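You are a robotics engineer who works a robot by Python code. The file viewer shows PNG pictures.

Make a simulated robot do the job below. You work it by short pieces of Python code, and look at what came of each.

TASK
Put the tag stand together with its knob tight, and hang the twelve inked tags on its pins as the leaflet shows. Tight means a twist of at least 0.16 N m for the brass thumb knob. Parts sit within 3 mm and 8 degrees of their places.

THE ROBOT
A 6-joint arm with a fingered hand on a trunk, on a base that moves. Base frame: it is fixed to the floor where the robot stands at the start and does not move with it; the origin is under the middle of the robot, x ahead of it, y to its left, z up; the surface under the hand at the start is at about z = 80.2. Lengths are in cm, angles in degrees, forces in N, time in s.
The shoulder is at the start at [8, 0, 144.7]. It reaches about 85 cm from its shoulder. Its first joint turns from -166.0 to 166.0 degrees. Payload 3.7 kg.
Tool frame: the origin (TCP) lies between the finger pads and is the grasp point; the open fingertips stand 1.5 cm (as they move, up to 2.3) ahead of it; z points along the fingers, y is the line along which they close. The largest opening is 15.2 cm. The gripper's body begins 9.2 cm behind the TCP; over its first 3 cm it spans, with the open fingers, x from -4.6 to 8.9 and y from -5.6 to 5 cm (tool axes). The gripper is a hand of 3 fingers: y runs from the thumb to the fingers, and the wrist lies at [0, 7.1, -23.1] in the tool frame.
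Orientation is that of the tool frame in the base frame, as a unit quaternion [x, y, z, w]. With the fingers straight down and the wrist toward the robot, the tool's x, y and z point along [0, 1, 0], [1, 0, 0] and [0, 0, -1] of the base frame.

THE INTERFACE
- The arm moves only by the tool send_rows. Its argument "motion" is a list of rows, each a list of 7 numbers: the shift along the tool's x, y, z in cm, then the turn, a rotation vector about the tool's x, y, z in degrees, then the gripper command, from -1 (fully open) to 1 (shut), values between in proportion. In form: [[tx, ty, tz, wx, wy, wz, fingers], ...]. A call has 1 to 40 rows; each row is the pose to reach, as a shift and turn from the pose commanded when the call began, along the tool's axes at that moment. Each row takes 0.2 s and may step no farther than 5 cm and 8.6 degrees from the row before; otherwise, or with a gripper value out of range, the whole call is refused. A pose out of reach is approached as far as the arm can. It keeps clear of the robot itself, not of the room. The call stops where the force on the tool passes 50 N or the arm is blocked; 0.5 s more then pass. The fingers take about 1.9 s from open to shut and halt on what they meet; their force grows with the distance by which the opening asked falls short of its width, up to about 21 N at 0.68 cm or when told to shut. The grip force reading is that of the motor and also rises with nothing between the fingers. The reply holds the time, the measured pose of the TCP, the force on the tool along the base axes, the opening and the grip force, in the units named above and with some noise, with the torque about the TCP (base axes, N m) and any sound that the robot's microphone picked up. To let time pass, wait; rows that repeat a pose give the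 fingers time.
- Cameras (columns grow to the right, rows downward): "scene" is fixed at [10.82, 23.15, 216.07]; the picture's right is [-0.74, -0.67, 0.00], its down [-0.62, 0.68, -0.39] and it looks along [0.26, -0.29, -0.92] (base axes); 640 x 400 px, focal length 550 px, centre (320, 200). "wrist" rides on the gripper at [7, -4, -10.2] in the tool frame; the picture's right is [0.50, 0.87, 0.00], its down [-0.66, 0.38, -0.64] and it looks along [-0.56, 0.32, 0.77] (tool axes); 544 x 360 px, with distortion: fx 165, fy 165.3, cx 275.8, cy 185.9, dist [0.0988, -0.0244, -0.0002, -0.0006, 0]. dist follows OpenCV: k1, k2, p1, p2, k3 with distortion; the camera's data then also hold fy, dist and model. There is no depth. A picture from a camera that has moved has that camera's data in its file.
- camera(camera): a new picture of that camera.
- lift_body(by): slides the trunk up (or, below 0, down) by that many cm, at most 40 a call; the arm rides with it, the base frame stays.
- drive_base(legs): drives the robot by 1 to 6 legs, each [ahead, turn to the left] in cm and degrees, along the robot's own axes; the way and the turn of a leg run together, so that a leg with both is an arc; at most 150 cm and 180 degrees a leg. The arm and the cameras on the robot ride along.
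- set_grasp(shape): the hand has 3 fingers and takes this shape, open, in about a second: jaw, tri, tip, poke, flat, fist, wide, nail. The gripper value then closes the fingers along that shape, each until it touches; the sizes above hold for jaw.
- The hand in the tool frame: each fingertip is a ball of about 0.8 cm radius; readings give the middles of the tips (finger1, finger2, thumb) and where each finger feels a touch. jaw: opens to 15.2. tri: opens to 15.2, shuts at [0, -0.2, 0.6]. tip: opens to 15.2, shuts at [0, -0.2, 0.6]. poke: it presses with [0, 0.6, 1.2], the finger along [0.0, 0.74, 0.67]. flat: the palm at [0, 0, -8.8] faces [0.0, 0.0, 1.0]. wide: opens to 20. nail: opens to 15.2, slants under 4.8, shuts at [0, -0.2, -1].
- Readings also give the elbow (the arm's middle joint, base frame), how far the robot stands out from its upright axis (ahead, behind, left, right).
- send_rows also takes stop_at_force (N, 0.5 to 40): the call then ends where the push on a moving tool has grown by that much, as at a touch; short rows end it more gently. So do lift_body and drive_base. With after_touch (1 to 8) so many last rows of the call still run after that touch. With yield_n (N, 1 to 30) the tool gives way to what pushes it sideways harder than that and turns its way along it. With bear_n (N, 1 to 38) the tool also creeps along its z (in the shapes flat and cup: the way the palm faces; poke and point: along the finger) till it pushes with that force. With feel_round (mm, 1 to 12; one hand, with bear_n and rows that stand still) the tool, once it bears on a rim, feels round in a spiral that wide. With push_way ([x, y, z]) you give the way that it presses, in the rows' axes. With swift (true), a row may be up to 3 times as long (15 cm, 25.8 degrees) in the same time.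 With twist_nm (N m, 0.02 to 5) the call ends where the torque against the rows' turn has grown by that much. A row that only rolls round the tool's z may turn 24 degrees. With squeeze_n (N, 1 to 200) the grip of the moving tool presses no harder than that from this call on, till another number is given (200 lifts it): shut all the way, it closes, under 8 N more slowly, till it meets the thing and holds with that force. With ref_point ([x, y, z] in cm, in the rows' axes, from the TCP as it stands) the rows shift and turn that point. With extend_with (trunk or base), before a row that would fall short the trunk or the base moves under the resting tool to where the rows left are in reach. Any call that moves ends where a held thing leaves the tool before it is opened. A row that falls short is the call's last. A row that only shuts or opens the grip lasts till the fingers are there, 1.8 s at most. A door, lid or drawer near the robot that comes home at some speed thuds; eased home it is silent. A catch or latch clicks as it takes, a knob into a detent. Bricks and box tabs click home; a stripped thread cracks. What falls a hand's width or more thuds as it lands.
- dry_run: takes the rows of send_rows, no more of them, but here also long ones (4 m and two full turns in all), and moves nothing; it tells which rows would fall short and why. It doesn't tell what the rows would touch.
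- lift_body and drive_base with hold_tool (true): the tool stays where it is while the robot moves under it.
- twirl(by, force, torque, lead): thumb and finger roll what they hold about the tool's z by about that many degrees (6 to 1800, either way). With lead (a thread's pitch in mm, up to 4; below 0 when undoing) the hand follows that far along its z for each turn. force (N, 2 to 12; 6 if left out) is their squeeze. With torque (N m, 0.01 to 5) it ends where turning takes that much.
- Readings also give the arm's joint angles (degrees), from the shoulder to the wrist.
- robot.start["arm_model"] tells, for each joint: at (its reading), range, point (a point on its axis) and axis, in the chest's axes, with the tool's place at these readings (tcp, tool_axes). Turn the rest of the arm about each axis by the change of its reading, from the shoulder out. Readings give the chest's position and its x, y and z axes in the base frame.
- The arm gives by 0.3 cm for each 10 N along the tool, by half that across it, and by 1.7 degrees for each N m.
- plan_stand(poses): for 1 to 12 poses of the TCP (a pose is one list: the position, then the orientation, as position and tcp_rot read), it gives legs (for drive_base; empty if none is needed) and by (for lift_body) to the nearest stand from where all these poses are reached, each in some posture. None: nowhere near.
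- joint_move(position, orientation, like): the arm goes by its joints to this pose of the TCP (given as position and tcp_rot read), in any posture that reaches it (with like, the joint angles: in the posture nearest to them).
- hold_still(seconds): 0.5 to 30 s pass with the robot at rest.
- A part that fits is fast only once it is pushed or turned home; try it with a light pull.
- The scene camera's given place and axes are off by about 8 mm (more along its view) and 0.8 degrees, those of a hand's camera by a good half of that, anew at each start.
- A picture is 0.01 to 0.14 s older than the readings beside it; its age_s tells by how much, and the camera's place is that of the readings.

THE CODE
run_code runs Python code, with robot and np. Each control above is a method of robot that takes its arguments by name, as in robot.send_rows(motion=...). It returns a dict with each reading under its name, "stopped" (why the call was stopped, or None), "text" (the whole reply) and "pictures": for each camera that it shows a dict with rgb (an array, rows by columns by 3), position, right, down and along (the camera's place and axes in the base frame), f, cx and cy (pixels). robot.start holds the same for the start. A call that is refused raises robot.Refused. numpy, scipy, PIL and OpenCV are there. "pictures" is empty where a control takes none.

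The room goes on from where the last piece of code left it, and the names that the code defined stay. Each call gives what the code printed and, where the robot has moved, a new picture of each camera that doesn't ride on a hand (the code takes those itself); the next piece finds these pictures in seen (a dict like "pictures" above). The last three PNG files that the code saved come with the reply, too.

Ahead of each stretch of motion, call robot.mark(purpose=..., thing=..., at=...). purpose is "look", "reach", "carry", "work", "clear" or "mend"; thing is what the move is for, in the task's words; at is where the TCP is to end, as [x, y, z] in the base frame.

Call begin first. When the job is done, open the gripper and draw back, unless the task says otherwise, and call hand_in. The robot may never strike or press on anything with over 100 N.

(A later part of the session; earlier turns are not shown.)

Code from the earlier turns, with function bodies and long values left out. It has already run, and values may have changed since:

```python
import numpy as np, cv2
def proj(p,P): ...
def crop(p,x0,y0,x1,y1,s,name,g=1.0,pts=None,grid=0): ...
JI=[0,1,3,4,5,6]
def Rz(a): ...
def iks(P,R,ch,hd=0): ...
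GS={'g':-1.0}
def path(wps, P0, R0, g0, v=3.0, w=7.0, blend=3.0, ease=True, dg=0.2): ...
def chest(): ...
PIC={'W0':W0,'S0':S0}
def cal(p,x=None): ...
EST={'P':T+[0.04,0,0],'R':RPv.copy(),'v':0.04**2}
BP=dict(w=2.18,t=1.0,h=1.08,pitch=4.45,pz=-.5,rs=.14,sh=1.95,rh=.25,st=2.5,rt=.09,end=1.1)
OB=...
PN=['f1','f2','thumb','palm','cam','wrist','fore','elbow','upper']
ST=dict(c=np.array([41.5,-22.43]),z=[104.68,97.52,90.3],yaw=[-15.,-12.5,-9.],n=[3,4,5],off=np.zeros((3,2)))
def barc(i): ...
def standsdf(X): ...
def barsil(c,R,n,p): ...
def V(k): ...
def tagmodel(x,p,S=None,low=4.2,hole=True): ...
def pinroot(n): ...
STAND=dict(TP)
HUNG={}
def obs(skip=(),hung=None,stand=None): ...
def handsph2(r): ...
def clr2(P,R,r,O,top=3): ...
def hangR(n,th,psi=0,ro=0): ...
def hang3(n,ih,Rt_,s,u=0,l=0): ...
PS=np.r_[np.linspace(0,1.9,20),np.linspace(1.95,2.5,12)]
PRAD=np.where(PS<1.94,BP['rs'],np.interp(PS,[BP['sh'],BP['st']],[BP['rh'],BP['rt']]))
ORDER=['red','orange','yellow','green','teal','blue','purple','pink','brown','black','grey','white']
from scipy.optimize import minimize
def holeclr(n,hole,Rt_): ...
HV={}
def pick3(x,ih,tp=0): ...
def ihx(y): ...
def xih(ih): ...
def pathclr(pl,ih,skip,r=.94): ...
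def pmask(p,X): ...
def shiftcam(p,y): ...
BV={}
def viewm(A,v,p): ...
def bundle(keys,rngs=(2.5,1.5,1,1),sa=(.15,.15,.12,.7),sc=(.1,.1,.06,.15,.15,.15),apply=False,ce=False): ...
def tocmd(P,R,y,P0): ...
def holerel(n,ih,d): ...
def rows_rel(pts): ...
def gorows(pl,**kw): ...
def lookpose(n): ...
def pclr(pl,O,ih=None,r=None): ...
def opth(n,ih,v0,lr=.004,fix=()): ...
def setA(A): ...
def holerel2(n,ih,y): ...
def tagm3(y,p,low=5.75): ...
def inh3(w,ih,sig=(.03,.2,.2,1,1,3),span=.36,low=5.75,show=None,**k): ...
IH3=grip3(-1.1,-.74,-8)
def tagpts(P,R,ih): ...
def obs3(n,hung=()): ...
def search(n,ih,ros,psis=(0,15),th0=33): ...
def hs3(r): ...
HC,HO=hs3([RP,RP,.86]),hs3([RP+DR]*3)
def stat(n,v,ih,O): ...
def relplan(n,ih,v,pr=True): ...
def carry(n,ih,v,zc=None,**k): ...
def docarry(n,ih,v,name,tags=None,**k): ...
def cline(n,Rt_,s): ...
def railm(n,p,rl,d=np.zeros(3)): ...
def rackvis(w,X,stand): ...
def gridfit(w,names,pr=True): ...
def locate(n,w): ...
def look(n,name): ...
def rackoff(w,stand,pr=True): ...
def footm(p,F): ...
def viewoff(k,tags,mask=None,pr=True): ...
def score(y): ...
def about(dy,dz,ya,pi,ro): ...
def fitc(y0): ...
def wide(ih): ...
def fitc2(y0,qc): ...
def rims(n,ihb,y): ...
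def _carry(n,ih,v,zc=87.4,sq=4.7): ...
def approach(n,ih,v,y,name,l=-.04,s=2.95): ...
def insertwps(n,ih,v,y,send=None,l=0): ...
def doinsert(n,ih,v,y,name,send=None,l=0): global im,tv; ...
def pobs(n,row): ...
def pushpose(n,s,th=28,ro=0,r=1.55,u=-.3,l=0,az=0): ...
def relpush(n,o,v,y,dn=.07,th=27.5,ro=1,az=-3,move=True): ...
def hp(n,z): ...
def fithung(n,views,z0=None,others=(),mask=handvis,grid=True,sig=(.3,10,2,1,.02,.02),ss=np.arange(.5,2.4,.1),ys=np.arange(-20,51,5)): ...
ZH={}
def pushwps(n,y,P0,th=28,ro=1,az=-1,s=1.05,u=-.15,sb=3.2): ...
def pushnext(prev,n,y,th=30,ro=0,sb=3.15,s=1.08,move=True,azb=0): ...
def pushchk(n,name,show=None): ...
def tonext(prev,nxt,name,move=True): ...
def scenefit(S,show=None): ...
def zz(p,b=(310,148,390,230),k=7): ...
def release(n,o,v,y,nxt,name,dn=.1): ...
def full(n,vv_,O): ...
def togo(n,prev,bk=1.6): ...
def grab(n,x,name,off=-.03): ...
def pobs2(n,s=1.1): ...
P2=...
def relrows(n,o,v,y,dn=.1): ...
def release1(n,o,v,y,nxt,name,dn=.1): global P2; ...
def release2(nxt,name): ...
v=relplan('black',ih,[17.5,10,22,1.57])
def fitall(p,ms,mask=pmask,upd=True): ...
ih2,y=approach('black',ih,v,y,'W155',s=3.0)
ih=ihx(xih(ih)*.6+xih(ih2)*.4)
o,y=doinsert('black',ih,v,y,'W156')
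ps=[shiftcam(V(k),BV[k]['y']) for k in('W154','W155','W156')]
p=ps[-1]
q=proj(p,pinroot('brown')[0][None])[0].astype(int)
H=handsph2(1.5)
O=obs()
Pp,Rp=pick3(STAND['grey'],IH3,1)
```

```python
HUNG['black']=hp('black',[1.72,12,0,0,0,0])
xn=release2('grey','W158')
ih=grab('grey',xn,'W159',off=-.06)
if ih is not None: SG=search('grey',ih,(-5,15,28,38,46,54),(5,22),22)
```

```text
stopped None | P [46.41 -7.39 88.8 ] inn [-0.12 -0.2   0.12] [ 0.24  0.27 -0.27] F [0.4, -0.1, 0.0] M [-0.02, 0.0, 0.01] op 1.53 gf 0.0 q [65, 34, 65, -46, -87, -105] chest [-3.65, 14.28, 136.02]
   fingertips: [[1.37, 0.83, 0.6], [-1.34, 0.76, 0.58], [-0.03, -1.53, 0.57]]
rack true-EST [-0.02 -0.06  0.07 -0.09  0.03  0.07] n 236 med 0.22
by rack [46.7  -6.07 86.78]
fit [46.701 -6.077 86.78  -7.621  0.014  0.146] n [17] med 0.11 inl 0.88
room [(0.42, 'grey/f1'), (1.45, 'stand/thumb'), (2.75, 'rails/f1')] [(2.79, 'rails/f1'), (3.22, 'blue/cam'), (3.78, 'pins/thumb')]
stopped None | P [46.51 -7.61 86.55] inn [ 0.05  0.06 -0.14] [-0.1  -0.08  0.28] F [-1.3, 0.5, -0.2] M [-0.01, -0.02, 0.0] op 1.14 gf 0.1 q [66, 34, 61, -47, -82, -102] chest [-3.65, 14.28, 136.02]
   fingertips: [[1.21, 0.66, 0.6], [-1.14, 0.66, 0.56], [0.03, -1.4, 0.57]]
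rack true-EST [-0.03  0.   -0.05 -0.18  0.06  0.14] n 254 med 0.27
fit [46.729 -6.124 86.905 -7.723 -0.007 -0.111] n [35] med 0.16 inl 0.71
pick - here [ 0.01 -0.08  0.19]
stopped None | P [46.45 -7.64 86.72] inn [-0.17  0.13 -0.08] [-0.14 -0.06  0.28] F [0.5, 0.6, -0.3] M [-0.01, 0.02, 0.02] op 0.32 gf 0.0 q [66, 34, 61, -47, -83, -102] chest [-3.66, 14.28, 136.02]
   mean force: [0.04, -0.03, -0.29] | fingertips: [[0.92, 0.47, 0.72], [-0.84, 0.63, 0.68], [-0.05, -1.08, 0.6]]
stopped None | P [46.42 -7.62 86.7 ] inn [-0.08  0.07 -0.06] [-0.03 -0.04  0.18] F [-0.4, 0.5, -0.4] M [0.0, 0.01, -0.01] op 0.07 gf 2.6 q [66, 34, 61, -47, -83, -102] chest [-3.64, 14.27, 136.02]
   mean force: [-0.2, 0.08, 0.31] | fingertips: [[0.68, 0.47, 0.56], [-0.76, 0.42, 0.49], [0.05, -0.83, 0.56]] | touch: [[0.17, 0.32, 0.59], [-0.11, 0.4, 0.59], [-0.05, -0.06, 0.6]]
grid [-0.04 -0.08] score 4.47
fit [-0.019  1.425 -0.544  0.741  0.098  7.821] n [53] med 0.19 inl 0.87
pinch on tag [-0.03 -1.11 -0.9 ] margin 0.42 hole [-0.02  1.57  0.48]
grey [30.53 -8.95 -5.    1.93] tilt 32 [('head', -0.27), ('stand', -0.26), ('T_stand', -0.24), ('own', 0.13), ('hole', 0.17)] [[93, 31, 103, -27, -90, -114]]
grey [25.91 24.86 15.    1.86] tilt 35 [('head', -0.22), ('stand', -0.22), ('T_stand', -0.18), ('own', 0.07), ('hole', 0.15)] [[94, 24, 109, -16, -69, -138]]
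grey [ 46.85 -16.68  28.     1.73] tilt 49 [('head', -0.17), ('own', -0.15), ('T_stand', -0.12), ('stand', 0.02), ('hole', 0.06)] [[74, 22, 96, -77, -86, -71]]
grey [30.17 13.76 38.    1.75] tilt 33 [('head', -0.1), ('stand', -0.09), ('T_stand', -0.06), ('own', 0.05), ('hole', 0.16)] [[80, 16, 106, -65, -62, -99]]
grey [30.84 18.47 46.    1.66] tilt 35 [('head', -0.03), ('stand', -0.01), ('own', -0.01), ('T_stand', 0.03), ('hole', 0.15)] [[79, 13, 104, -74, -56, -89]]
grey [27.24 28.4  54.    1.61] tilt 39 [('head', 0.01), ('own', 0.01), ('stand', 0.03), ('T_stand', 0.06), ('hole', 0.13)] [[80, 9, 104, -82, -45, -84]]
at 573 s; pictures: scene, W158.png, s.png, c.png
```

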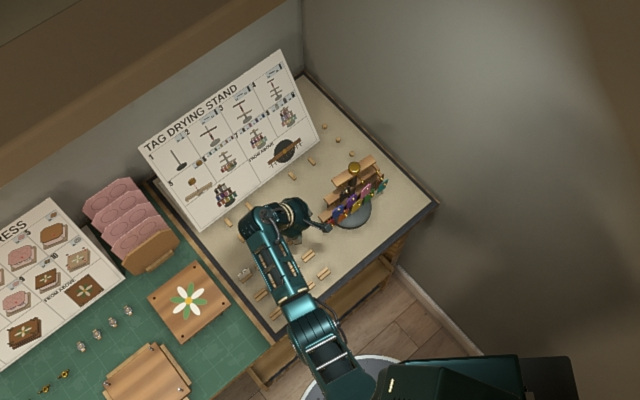

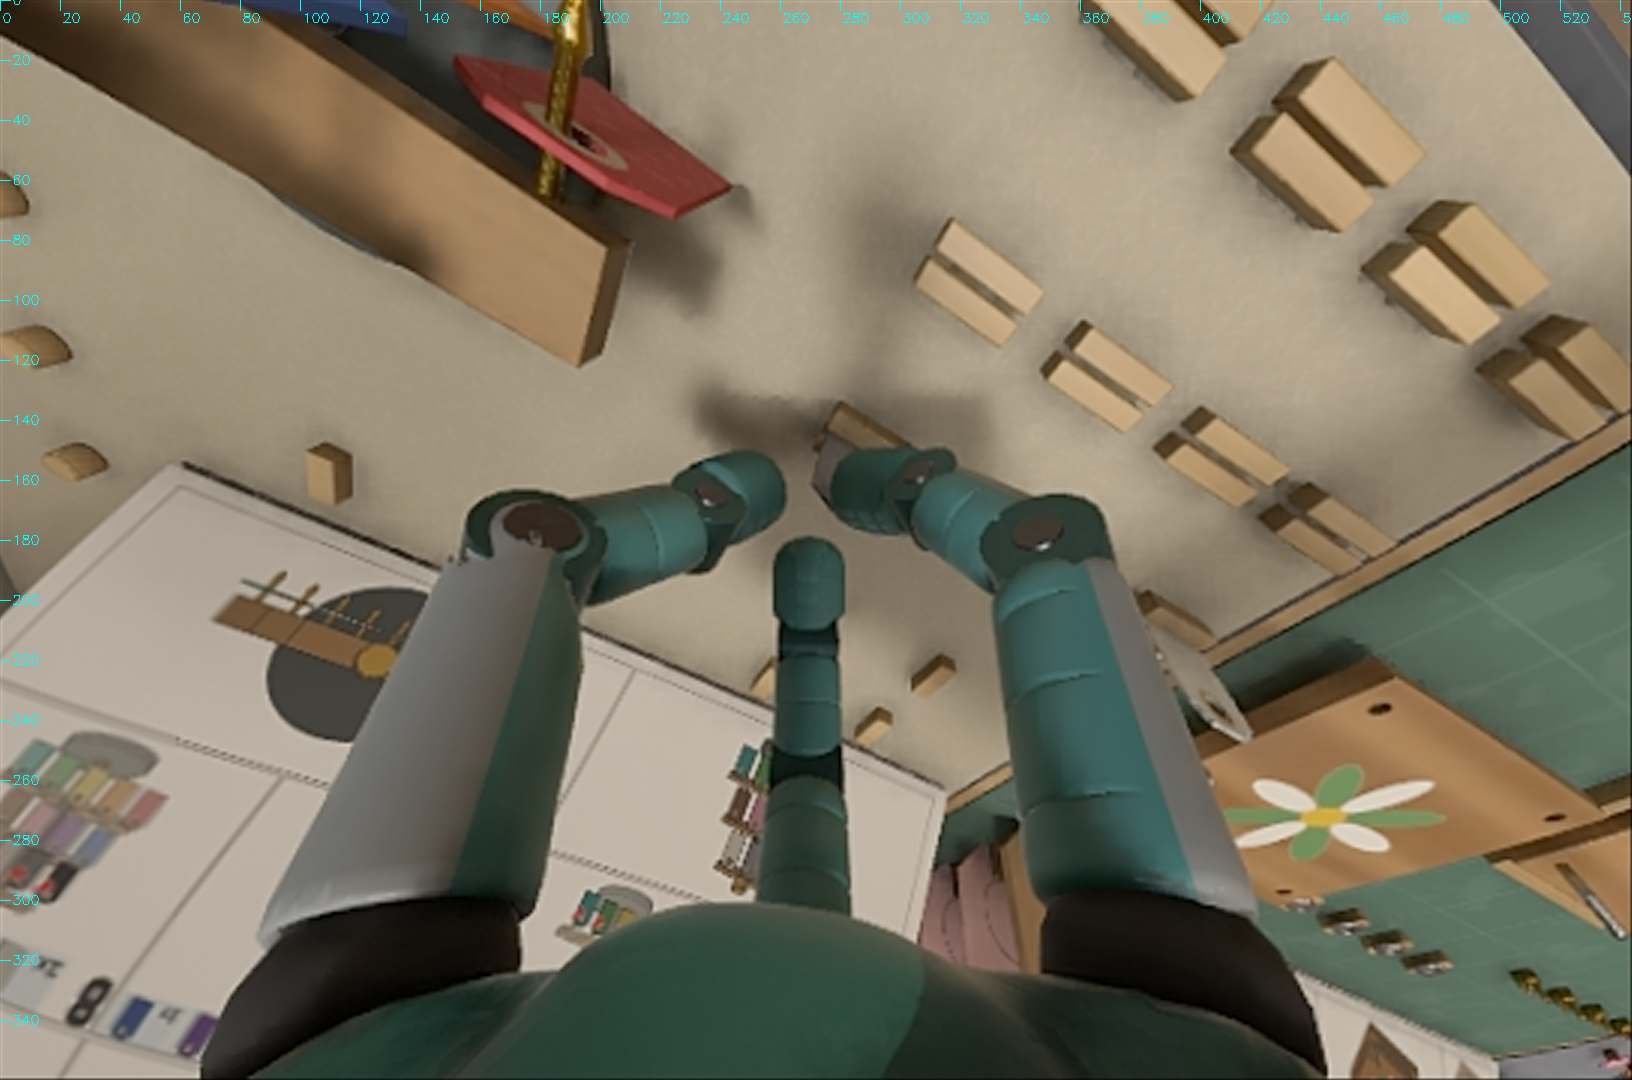

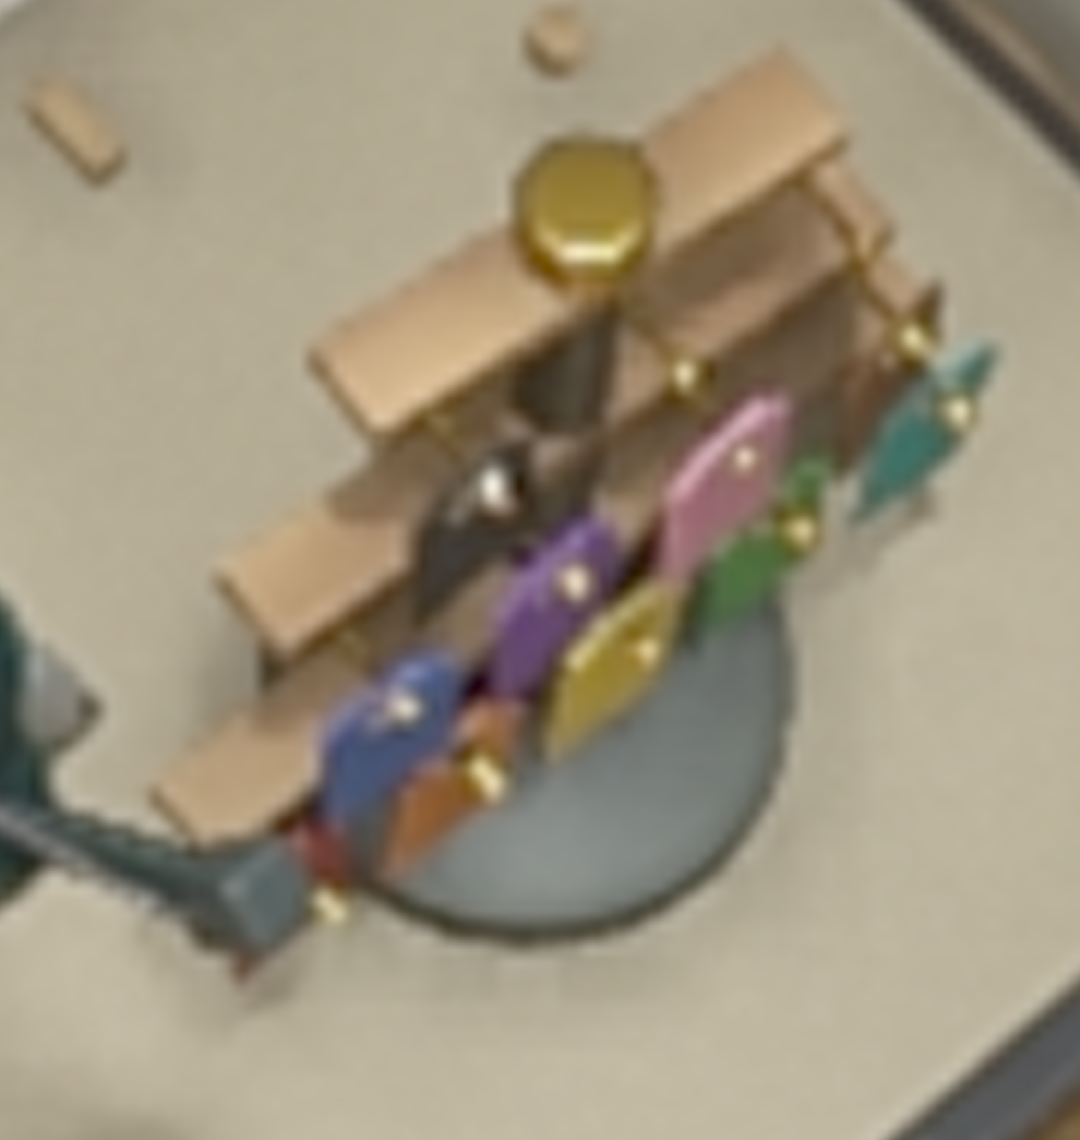

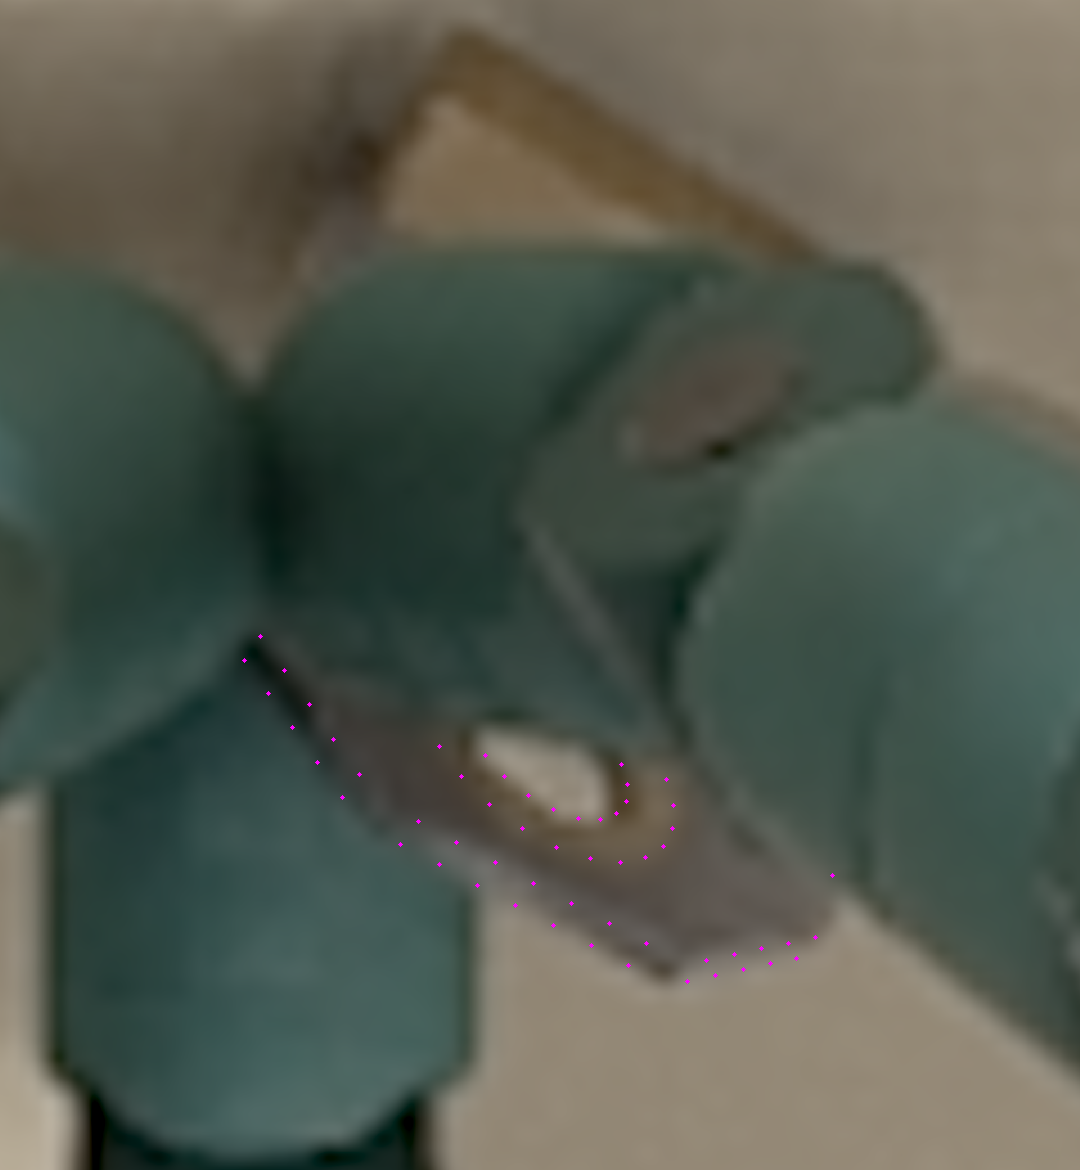

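```python
O=obs3('grey',ORDER[:10]); O.pop('wall'); print(list(O))
def stat2(n,v,ih,O):
    m,t=stat(n,v,ih,O); Rt_=hangR(n,*v[:3]); Rb=pinroot(n)[1]; nn=Rt_[:,0]; up=np.array([0,0,1.])-nn[2]*nn; up/=np.linalg.norm(up); sd=np.cross(nn,up)
    a=np.radians(np.linspace(-45,45,7)); rim=.44*(np.cos(a)[:,None]*up+np.sin(a)[:,None]*sd)
    m['head']=1.95-.06-v[3]-(-(rim@Rb[:,0])).max()+.03; return m,t
def search2(n,ih,ros,inits):
    out={}
    for ro in ros:
        best=None
        for th0,ps in inits:
            g=lambda y:[th0+y[0]*10,ps+y[1]*10,ro,1.6+y[2]*.3]
            f=lambda y:np.log(np.exp(-np.array(list(stat2(n,g(y),ih,O)[0].values()))/.03).sum())*.03
            s=minimize(f,np.zeros(3),method='Nelder-Mead',options=dict(maxfev=90,initial_simplex=np.vstack([np.zeros(3),np.eye(3)*.5])))
            if best is None or s.fun<best[0]: best=(s.fun,g(s.x))
        v=best[1]; m,t=stat2(n,v,ih,O); P,R=hang3(n,ih,hangR(n,*v[:3]),v[3]); c,h=chest(); out[ro]=v
        print(n,np.round(v,2),'tilt %.0f'%t,[(k,round(float(x),2)) for k,x in sorted(m.items(),key=lambda a:a[1])[:5]],'wall %.1f'%clr2(P,R,.94,{'w':OB['wall']},1)[0][0],[np.round(q[JI]).astype(int).tolist() for q in iks(P,R,c,h) if q[5]<0])
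    return out
SG=search2('grey',ih,(-75,-60,-45,-30,-15),((25,-10),(10,-25)))
SG.update(search2('grey',ih,(50,58,66,75,85),((25,28),(10,25))))
```

```text
['stand', 'own', 'p_black', 'p_white', 'black']
grey [ 35.39 -21.51 -75.     1.74] tilt 41 [('head', -0.11), ('stand', -0.08), ('T_stand', -0.07), ('own', -0.06), ('T_p_black', -0.03)] wall 2.2 [[115, 55, 34, 43, -81, -138]]
grey [ 30.74 -23.24 -60.     1.65] tilt 38 [('head', 0.0), ('stand', 0.01), ('T_stand', 0.05), ('hole', 0.13), ('own', 0.14)] wall 7.2 [[112, 45, 66, 26, -91, -119]]
grey [ 24.89 -24.74 -45.     1.66] tilt 35 [('own', 0.01), ('head', 0.01), ('p_white', 0.06), ('T_stand', 0.13), ('stand', 0.13)] wall 9.7 [[107, 42, 80, 7, -99, -110]]
grey [ 20.4  -26.03 -30.     1.74] tilt 33 [('head', -0.06), ('own', -0.05), ('stand', -0.02), ('T_stand', 0.02), ('hole', 0.16)] wall 12.1 [[100, 42, 86, -12, -104, -107]]
grey [ 15.9  -39.35 -15.     1.77] tilt 42 [('head', -0.12), ('own', -0.11), ('stand', -0.06), ('hole', 0.11), ('T_stand', 0.15)] wall 15.3 [[90, 44, 84, -38, -112, -97]]
grey [27.95 25.06 50.    1.65] tilt 37 [('head', 0.01), ('stand', 0.02), ('own', 0.03), ('T_stand', 0.07), ('hole', 0.14)] wall 17.8 [[80, 10, 105, -76, -49, -89]]
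grey [23.64 26.84 58.    1.66] tilt 35 [('head', 0.01), ('own', 0.03), ('stand', 0.03), ('T_stand', 0.06), ('hole', 0.15)] wall 18.1 [[78, 10, 100, -92, -48, -78]]
grey [19.98 19.77 66.    1.73] tilt 28 [('head', -0.01), ('stand', 0.0), ('own', 0.01), ('T_p_white', 0.03), ('T_stand', 0.03)] wall 18.5 [[73, 14, 87, -109, -62, -69]]
grey [26.46 19.19 75.    1.74] tilt 32 [('own', -0.06), ('head', -0.06), ('stand', -0.01), ('T_p_white', 0.03), ('T_stand', 0.16)] wall 18.8 [[71, 17, 76, -119, -75, -53]]
grey [37.7  16.89 85.    1.75] tilt 41 [('own', -0.12), ('head', -0.12), ('T_p_white', -0.03), ('stand', -0.02), ('hole', 0.12)] wall 19.2 [[70, 26, 54, -122, -96, -35]]
at 573 s; pictures: none, as the robot has not moved
```

```python
y0=xih(ih); print(y0)
for dy,dz,dr in[(.15,0,0),(.1,.2,0),(.2,-.3,0),(.15,0,15),(.15,0,-10)]:
    ihk=ihx(y0+[0,dy,dz,0,0,dr]); pp=ihk[1].T@(np.array([0,.45,.5])-ihk[0]); print('variant',dy,dz,dr,np.round(pp,2),'margin',round(min(1.6+pp[1],-pp[2],(.8-pp[2]+pp[1])/2**.5),2))
    search2('grey',ihk,(46,56),((25,28),)); search2('grey',ihk,(-50,),((25,-25),))
```

```text
[-0.01910739  1.42519081 -0.54367337  0.74081793  0.0981865   7.82113613]
variant 0.15 0 0 [-0.03 -1.26 -0.88] margin 0.3
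grey [34.22 13.69 46.    1.66] tilt 37 [('head', -0.0), ('stand', 0.01), ('T_stand', 0.03), ('own', 0.06), ('hole', 0.14)] wall 17.7 [[77, 14, 102, -79, -62, -83]]
grey [30.24 23.55 56.    1.61] tilt 38 [('head', 0.05), ('own', 0.06), ('stand', 0.07), ('T_stand', 0.11), ('hole', 0.14)] wall 17.9 [[77, 10, 100, -89, -53, -75]]
grey [ 24.99 -28.36 -50.     1.58] tilt 37 [('head', 0.07), ('own', 0.09), ('stand', 0.09), ('T_stand', 0.09), ('hole', 0.14)] wall 9.3 [[108, 42, 78, 11, -98, -108]]
variant 0.1 0.2 0 [-0.03 -1.18 -0.69] margin 0.22
grey [29.32 18.17 46.    1.63] tilt 34 [('head', 0.04), ('stand', 0.05), ('own', 0.07), ('T_stand', 0.09), ('hole', 0.16)] wall 17.8 [[78, 13, 104, -75, -57, -91]]
grey [24.67 23.65 56.    1.6 ] tilt 34 [('head', 0.07), ('own', 0.08), ('stand', 0.09), ('T_stand', 0.13), ('hole', 0.16)] wall 18.1 [[77, 11, 100, -90, -52, -81]]
grey [ 26.52 -23.98 -50.     1.57] tilt 35 [('head', 0.1), ('own', 0.11), ('stand', 0.13), ('hole', 0.15), ('p_white', 0.15)] wall 8.7 [[109, 43, 76, 14, -96, -113]]
variant 0.2 -0.3 0 [-0.03 -1.35 -1.17] margin 0.25
grey [34.52 17.59 46.    1.73] tilt 38 [('head', -0.08), ('stand', -0.08), ('T_stand', -0.06), ('hole', 0.13), ('own', 0.17)] wall 17.3 [[79, 13, 104, -75, -57, -85]]
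grey [39.37 17.11 56.    1.62] tilt 42 [('head', 0.0), ('stand', 0.02), ('own', 0.03), ('T_stand', 0.04), ('hole', 0.11)] wall 17.6 [[75, 13, 96, -92, -63, -65]]
grey [ 23.07 -33.35 -50.     1.63] tilt 40 [('head', 0.02), ('stand', 0.04), ('T_stand', 0.05), ('hole', 0.12), ('own', 0.14)] wall 9.9 [[108, 41, 80, 8, -100, -103]]
variant 0.15 0 15 [-0.03 -1.44 -0.53] margin -0.08
grey [27.06 21.9  46.    1.64] tilt 34 [('head', 0.03), ('stand', 0.04), ('T_stand', 0.07), ('hole', 0.15), ('own', 0.26)] wall 17.9 [[75, 12, 95, -99, -57, -70]]
grey [29.65 21.86 56.    1.55] tilt 36 [('head', 0.11), ('own', 0.13), ('stand', 0.13), ('hole', 0.14), ('T_stand', 0.15)] wall 18.4 [[73, 14, 84, -113, -68, -55]]
grey [ 19.95 -29.6  -50.     1.55] tilt 35 [('T_stand', 0.11), ('head', 0.13), ('own', 0.13), ('hole', 0.15), ('stand', 0.15)] wall 11.3 [[102, 43, 84, -8, -104, -104]]
variant 0.15 0 -10 [-0.03 -1.08 -1.09] margin 0.52
grey [34.79 14.13 46.    1.69] tilt 37 [('head', -0.03), ('stand', -0.02), ('own', -0.01), ('T_stand', 0.01), ('hole', 0.14)] wall 17.1 [[82, 15, 108, -61, -60, -97]]
grey [30.67 24.9  56.    1.64] tilt 39 [('head', 0.01), ('own', 0.01), ('stand', 0.04), ('T_stand', 0.06), ('hole', 0.13)] wall 17.5 [[82, 11, 107, -67, -48, -94]]
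grey [ 26.11 -28.17 -50.     1.62] tilt 38 [('head', 0.03), ('own', 0.04), ('stand', 0.05), ('T_stand', 0.08), ('hole', 0.13)] wall 7.8 [[112, 44, 69, 22, -94, -112]]
at 573 s; pictures: none, as the robot has not moved
```

```python
a,Rb=pinroot('grey')
def stat3(v,pr=False):
    Rt_=hangR('grey',*v[:3]); P,R=hang3('grey',ih,Rt_,v[3],v[5],v[4]); X=HC[:,:3]@R.T+P; T=tagpts(P,R,ih)
    m={k:(f(X)-HC[:,3]).min() for k,f in O.items()}; m.update({'T_'+k:f(T).min()-.075+.12 for k,f in O.items() if k!='own'})
    m['hole']=holeclr('grey',a+Rb@[-v[3],v[4],v[5]],Rt_)[0]+.04; m['head']=stat2('grey',v,ih,{'stand':standsdf})[0]['head']
    if pr:
        d=standsdf(X)-HC[:,3]; i=d.argmin(); d=O['own'](X)-HC[:,3]; j=d.argmin(); k=standsdf(T).argmin()
        print(np.round(v,2).tolist(),'tilt %.0f'%np.degrees(np.arccos(Rt_[:,0]@Rb[:,0])),[(k,round(float(x),2)) for k,x in sorted(m.items(),key=lambda a:a[1])[:6]],'stand at',np.round(Rb.T@(X[i]-a),1),'own at',np.round(Rb.T@(X[j]-a),1),'tag at',np.round(Rb.T@(T[k]-a),1))
    return m
OUT={}
for ro in(46,52,58,64):
    g=lambda y:[25+y[0]*10,26+y[1]*10,ro,1.62+y[2]*.3,y[3]*.3,.04+y[4]*.3]
    f=lambda y:np.log(np.exp(-np.array(list(stat3(g(y)).values()))/.03).sum())*.03
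    s=minimize(f,np.zeros(5),method='Nelder-Mead',options=dict(maxfev=260,initial_simplex=np.vstack([np.zeros(5),np.eye(5)*.4]))); OUT[ro]=g(s.x); stat3(OUT[ro],True)
```

```text
[30.86, 18.52, 46.0, 1.69, -0.07, 0.11] tilt 36 [('head', -0.02), ('stand', -0.02), ('T_stand', 0.01), ('own', 0.07), ('hole', 0.11), ('T_p_white', 1.36)] stand at [-1.   0.7  1.9] own at [-3.2 -0.6  0.3] tag at [ 0.5 -0.9 -3. ]
[27.79, 26.06, 52.0, 1.64, -0.06, 0.1] tilt 37 [('head', 0.02), ('stand', 0.02), ('T_stand', 0.05), ('own', 0.08), ('hole', 0.11), ('black', 0.92)] stand at [-1.   0.6  1.7] own at [-3.1 -0.7  0.3] tag at [ 0.4 -0.8 -2.8]
[26.1, 21.98, 58.0, 1.67, -0.01, 0.15] tilt 34 [('head', 0.01), ('stand', 0.03), ('own', 0.03), ('T_stand', 0.04), ('hole', 0.09), ('T_p_white', 0.72)] stand at [-1.   0.7  1.7] own at [-3.2 -0.5  0.4] tag at [ 0.2 -3.8 -0.5]
[24.13, 16.97, 64.0, 1.71, 0.06, 0.22] tilt 29 [('head', -0.0), ('stand', 0.01), ('own', 0.04), ('hole', 0.04), ('T_stand', 0.07), ('T_p_white', 0.11)] stand at [-0.9  0.9  1.7] own at [-3.  -0.4  0.7] tag at [-0.  -4.6 -0.4]
at 573 s; pictures: none, as the robot has not moved
```

```python
v=relplan('grey',ih,[27.8,26,52,1.6]); HV['grey']=v
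wps,vv=carry('grey',ih,v); print(np.round([w_[0] for w_ in wps],1).tolist())
pl=path(wps,EST['P'],EST['R'],GS['g'],vv,7,2,True,.2); pclr(pl,obs(skip=['grey']),ih,.94)
print(insertwps('grey',ih,v,np.zeros(6)) and '')
```

```text
d1 [-0.32  0.26  0.39] d2 [-0.12 -0.09  0.77] ['stand 0.08', 'stand 0.14', 'stand 0.21', 'stand 1.20'] [0.76 0.76 0.5  0.51]
[[46.4, -7.6, 88.2], [45.2, -7.9, 93.9], [34.3, -12.8, 104.1], [32.9, -21.1, 105.6], [35.0, -21.7, 105.6]]
hand 1.58:stand/thumb 1.85:stand/thumb 2.31:stand/thumb 2.57:stand/thumb 2.56:stand/thumb 2.66:stand/thumb 2.33:blue/thumb 2.39:blue/thumb 3.12:black/thumb 3.85:black/thumb 3.82:black/f2 3.35:pins/f2 3.09:pins/f2 2.82:pins/f2 2.06:pins/f2 1.46:pins/f2 1.26:pins/f2
tag -0.50:rails -0.03:rails 1.58:rails 3.75:rails 4.41:stand 3.07:stand 2.53:stand 1.47:blue 0.93:blue 2.05:pins 2.69:pins 3.09:black 3.07:pins 2.16:pins 1.47:pins 1.29:pins 1.22:pins
ik ok True q5 [-83, -86, -91, -87, -78, -65, -50, -45, -46] q3 [61, 67, 82, 100, 114, 121, 116, 111, 110]
[[2.7, -0.07, -0.09], [2.22, -0.07, -0.09], [1.73, 0.04, 0.06], [1.6, 0.04, 0.06]] 0.15 0.1
at 573 s; pictures: none, as the robot has not moved
```

```python
_carry0=carry
def carry(n,ih,v,wide=0,**k):
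    wps,vv=_carry0(n,ih,v,**k); Lb=pinroot(n)[1][:,1]
    wps[2]=(wps[2][0]+Lb*wide,*wps[2][1:]); wps[1]=(wps[1][0]+Lb*wide*.3,*wps[1][1:]); wps[3]=(wps[3][0]-pinroot(n)[1][:,0]*wide*.25,*wps[3][1:]); return wps,vv
ih2,y=docarry('grey',ih,v,'W160',wide=2.0)
```

```text
hand 1.59:stand/thumb 1.87:stand/thumb 2.45:stand/thumb 2.92:stand/thumb 3.15:stand/thumb 3.46:stand/thumb 3.29:blue/thumb 3.43:blue/thumb 4.24:black/thumb 4.78:black/thumb 4.59:black/f2 3.92:pins/f2 3.46:pins/f2 3.57:pins/f2 2.94:pins/f2 2.07:pins/f2 1.47:pins/f2 1.26:pins/f2
tag -0.51:rails -0.00:rails 1.64:rails 3.86:rails 4.96:stand 3.83:stand 3.29:stand 2.67:blue 1.62:blue 2.58:blue 2.98:black 3.00:black 3.29:pins 3.12:pins 2.02:pins 1.47:pins 1.29:pins 1.22:pins
ik ok True q5 [-83, -86, -91, -88, -79, -68, -53, -45, -46] q3 [61, 68, 82, 101, 115, 122, 118, 113, 110]
stopped None | P [ 35.04 -21.68 105.46] inn [-0.01 -0.03 -0.17] [ 0.14 -0.01 -0.24] F [0.3, 0.1, 0.6] M [0.01, 0.0, -0.03] op 0.12 gf 2.1 q [82, 5, 110, -77, -47, -88] chest [-3.66, 14.27, 136.02]
   fingertips: [[0.68, 0.47, 0.56], [-0.76, 0.42, 0.49], [0.05, -0.83, 0.56]] | touch: [[0.07, 0.25, 0.59], [-0.05, 0.41, 0.62], -]
grid [0.04 0.08] score 6.61
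fit [-0.023  1.523 -0.449  2.198  0.301  6.801] n [56] med 0.22 inl 0.86
pinch on tag [-0.06 -1.18 -0.82] margin 0.31 hole [-0.01  1.64  0.57]
W160 true-EST [ 0.06 -0.05  0.01  0.07 -0.03 -0.04] n 221 med 0.25 sd [0.03 0.03 0.02]
hole s,left,up [ 4.56 -0.08 -0.19]
at 577 s; pictures: scene, W160.png, c.png
```

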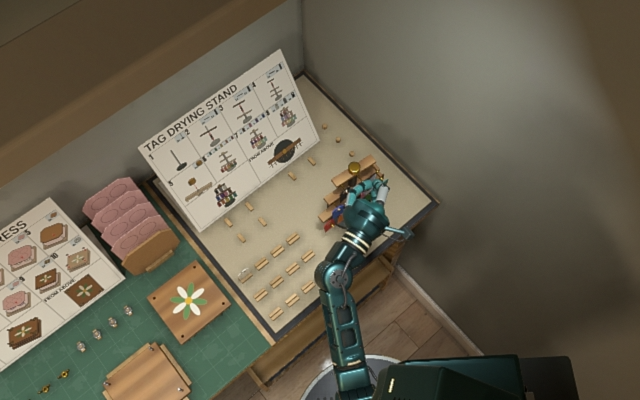

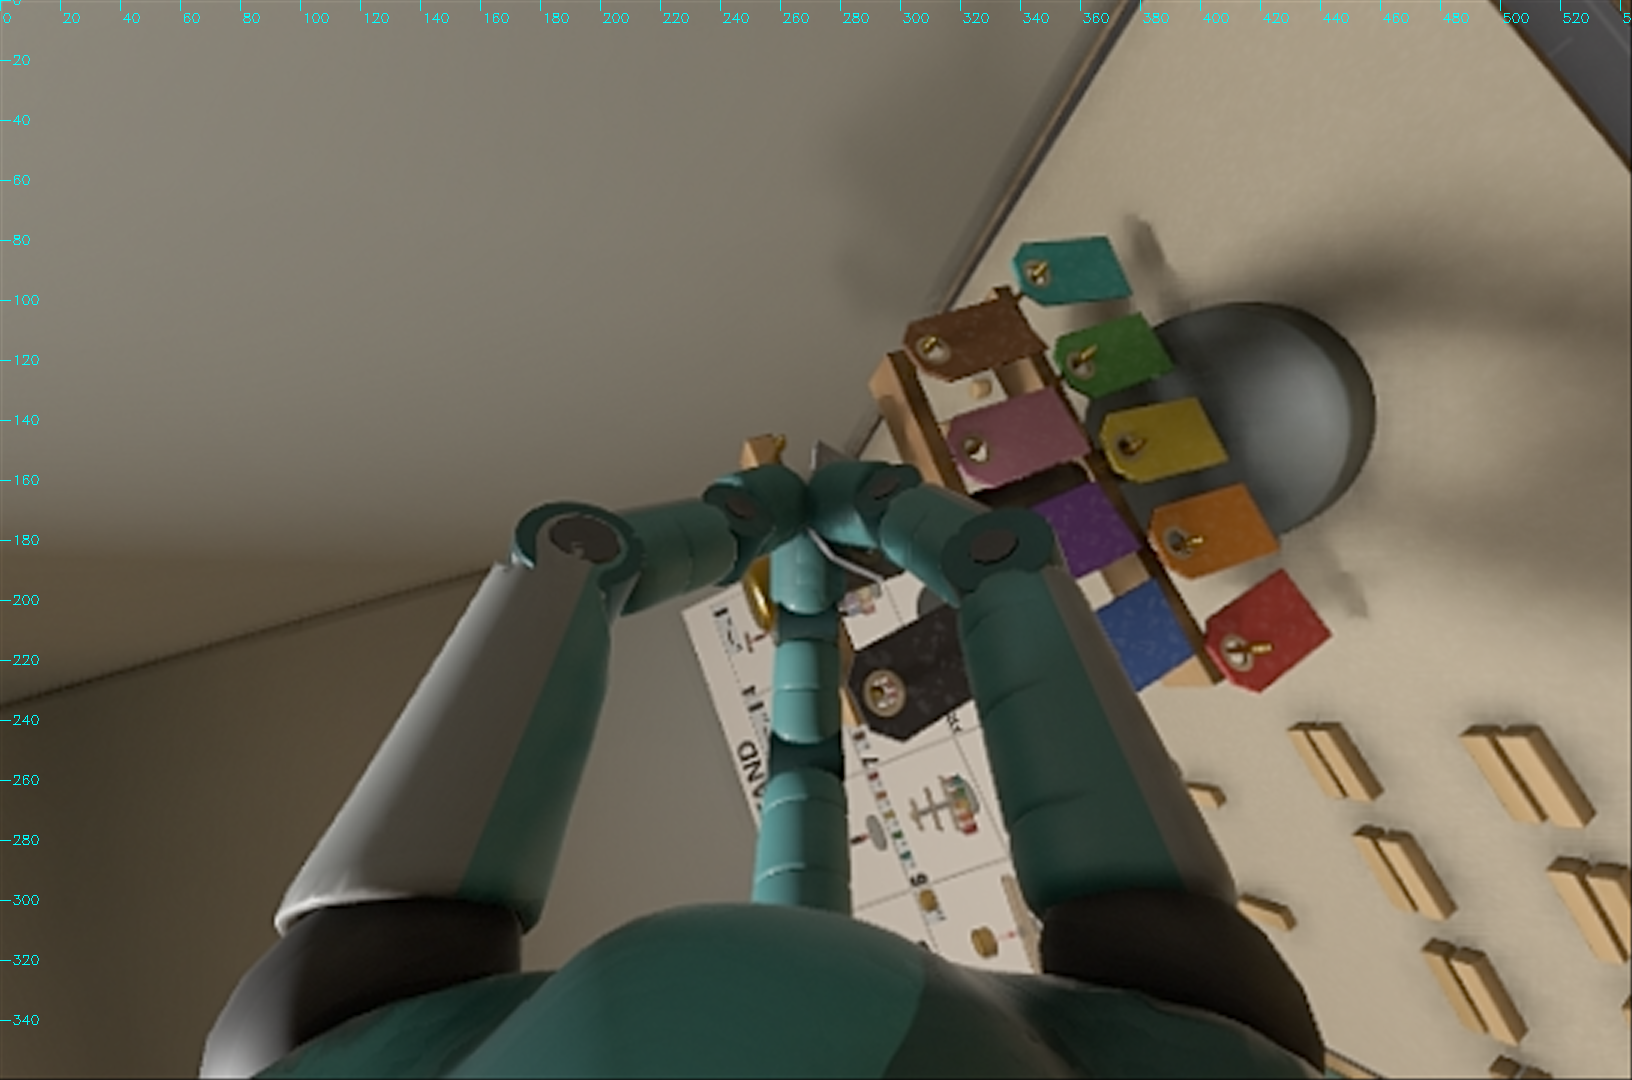

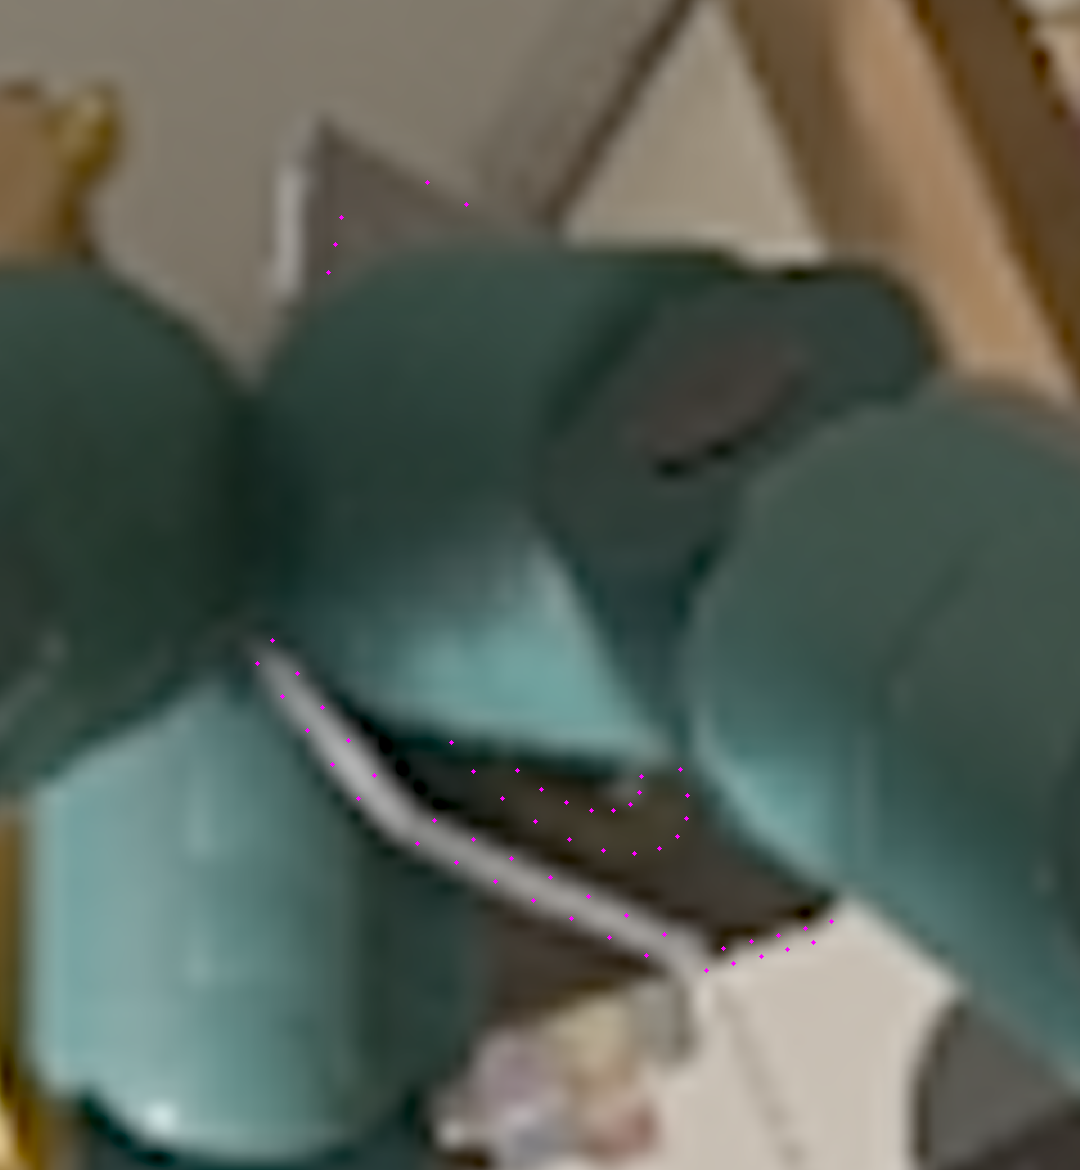

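```python
w=cal(PIC['W160']); best=None
for r0 in(1,3):
    y0=xih(ih2); y0[1]=1.56; y0[5]=r0; y0[3]=.7
    ihk=inh3(w,ihx(y0),show='c.png',span=.12)
ih=ihk; O=obs3('grey',ORDER[:10]); O.pop('wall')
A,_=bundle(['W154','W155','W156','W157','W160']); setA(A); y=viewoff('W160',list(STAND)); a,Rb=pinroot('grey'); holerel2('grey',ih,y)
for ro in(50,55,60):
    g=lambda y:[27+y[0]*10,25+y[1]*10,ro,1.62+y[2]*.3,y[3]*.3,.06+y[4]*.3]
    f=lambda y:np.log(np.exp(-np.array(list(stat3(g(y)).values()))/.03).sum())*.03
    s=minimize(f,np.zeros(5),method='Nelder-Mead',options=dict(maxfev=220,initial_simplex=np.vstack([np.zeros(5),np.eye(5)*.4]))); OUT[ro]=g(s.x); stat3(OUT[ro],True)
```

```text
grid [0.08 0.  ] score 7.48
fit [-0.019  1.626 -0.461  0.43   0.627  0.849] n [60] med 0.13 inl 0.95
pinch on tag [-0.02 -1.19 -0.94] margin 0.39 hole [-0.01  1.64  0.57]
grid [0.04 0.  ] score 7.54
fit [-0.023  1.589 -0.453  1.081  0.508  3.212] n [59] med 0.18 inl 0.95
pinch on tag [-0.04 -1.19 -0.89] margin 0.35 hole [-0.01  1.65  0.58]
[[ 41.33 -22.33 104.72 -12.95]
 [ 41.43 -22.42  97.48 -11.4 ]
 [ 41.45 -22.5   90.34  -8.34]] 
sd [[0.04 0.04 0.03 0.18]
 [0.04 0.03 0.04 0.12]
 [0.03 0.02 0.04 0.13]] cal [-0.  0. -0. -0. -0.  0.]
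W154 [ 0.1   0.05 -0.02 -0.15  0.07  0.04] 217 0.2
W155 [ 0.04  0.04 -0.02 -0.16  0.04 -0.03] 243 0.18
W156 [ 0.03  0.02 -0.05 -0.04 -0.05 -0.02] 311 0.18
W157 [ 0.02  0.1   0.01 -0.18  0.08  0.05] 224 0.19
W160 [ 0.13  0.01  0.03  0.08 -0.06  0.04] 111 0.22
W160 true-EST [ 0.09  0.02  0.05 -0.07  0.04 -0.06] n 213 med 0.31 sd [0.04 0.03 0.02]
hole s,left,up [ 4.5  -0.08 -0.23]
[30.52, 18.64, 50.0, 1.62, -0.12, 0.11] tilt 35 [('head', 0.05), ('stand', 0.06), ('T_stand', 0.09), ('hole', 0.12), ('own', 0.13), ('T_p_white', 1.09)] stand at [-1.   0.7  2.1] own at [-3.2 -0.7  0.4] tag at [ 0.4 -0.9 -2.7]
[31.66, 20.82, 55.0, 1.57, -0.16, 0.05] tilt 37 [('head', 0.08), ('own', 0.09), ('hole', 0.1), ('T_stand', 0.1), ('stand', 0.11), ('T_p_white', 0.86)] stand at [-1.1  0.4  1.8] own at [-3.2 -0.7  0.3] tag at [ 0.2 -3.6 -0.6]
[26.82, 15.61, 60.0, 1.63, 0.02, 0.2] tilt 31 [('head', 0.07), ('stand', 0.07), ('own', 0.07), ('hole', 0.08), ('T_stand', 0.11), ('T_p_white', 0.4)] stand at [-1.   0.7  1.9] own at [-3.  -0.5  0.7] tag at [-0.1 -4.3 -0.5]
at 577 s; pictures: c.png
```

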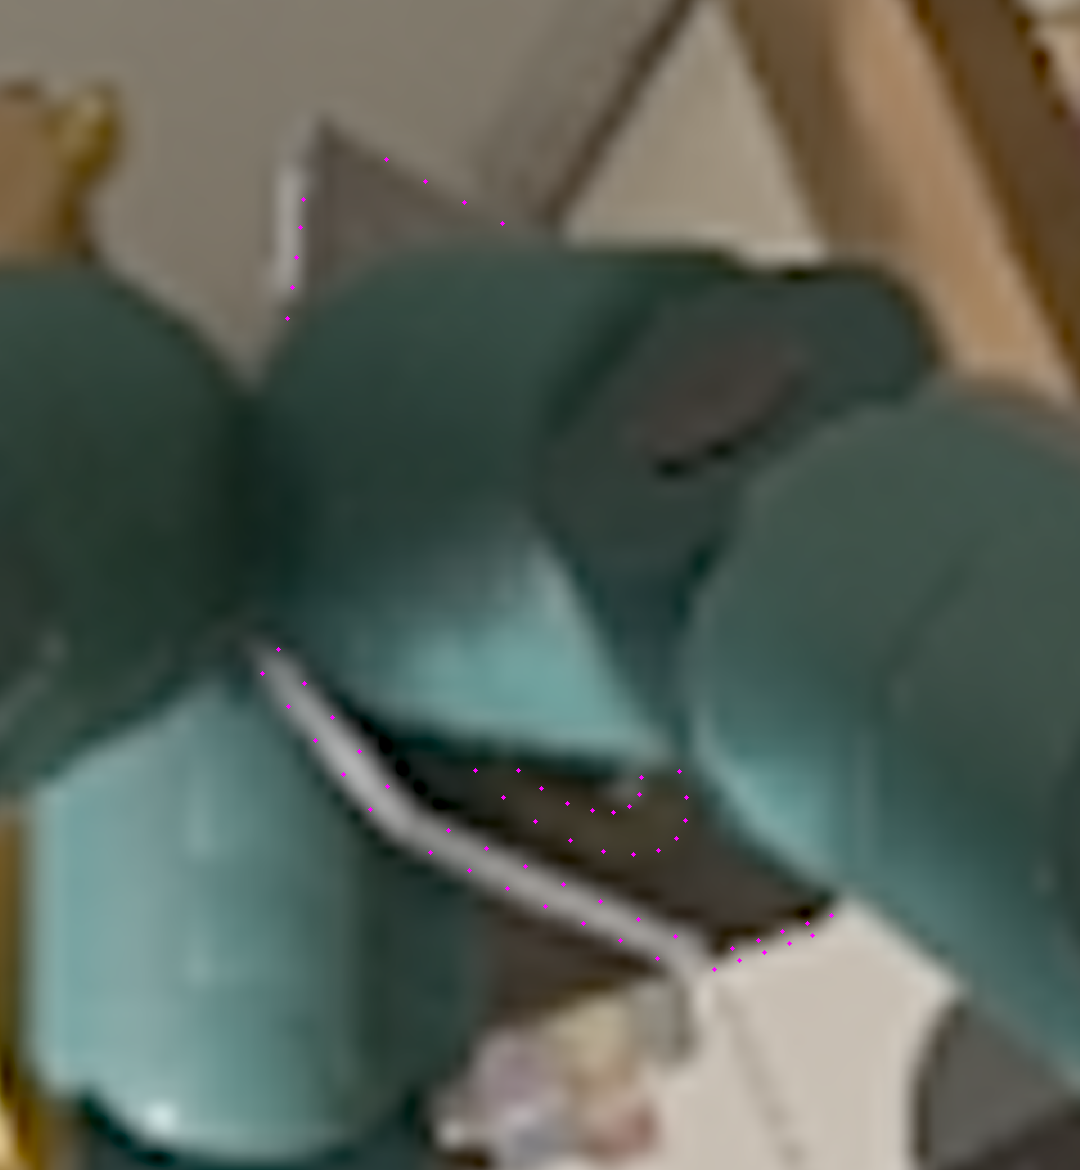

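```python
print(ST['c'])
ih=ihx([-.02,1.607,-.457,.7,.55,2.0])
def ov(k,y,box,sc,fn):
    p=shiftcam(V(k),y); X=np.vstack([barsil(barc(i),Rz(ST['yaw'][i]),ST['n'][i],p)[0] for i in range(3)]); t=np.radians(np.arange(0,360,10))
    X=np.vstack([X,np.c_[barc(0)[0]+1.36*np.cos(t),barc(0)[1]+1.36*np.sin(t),np.full(len(t),106.5)]]); crop(p,*box,sc,fn,g=.6,pts=X)
ov('W160',y,(225,100,345,270),8,'c.png')
y6=viewoff('W156',list(STAND)); ov('W156',y6,(180,70,320,200),8,'s.png')
```

```text
[ 41.41 -22.51]
W156 true-EST [ 0.03  0.01 -0.03 -0.02  0.04 -0.06] n 567 med 0.25 sd [0.02 0.02 0.01]
at 577 s; pictures: c.png, s.png
```

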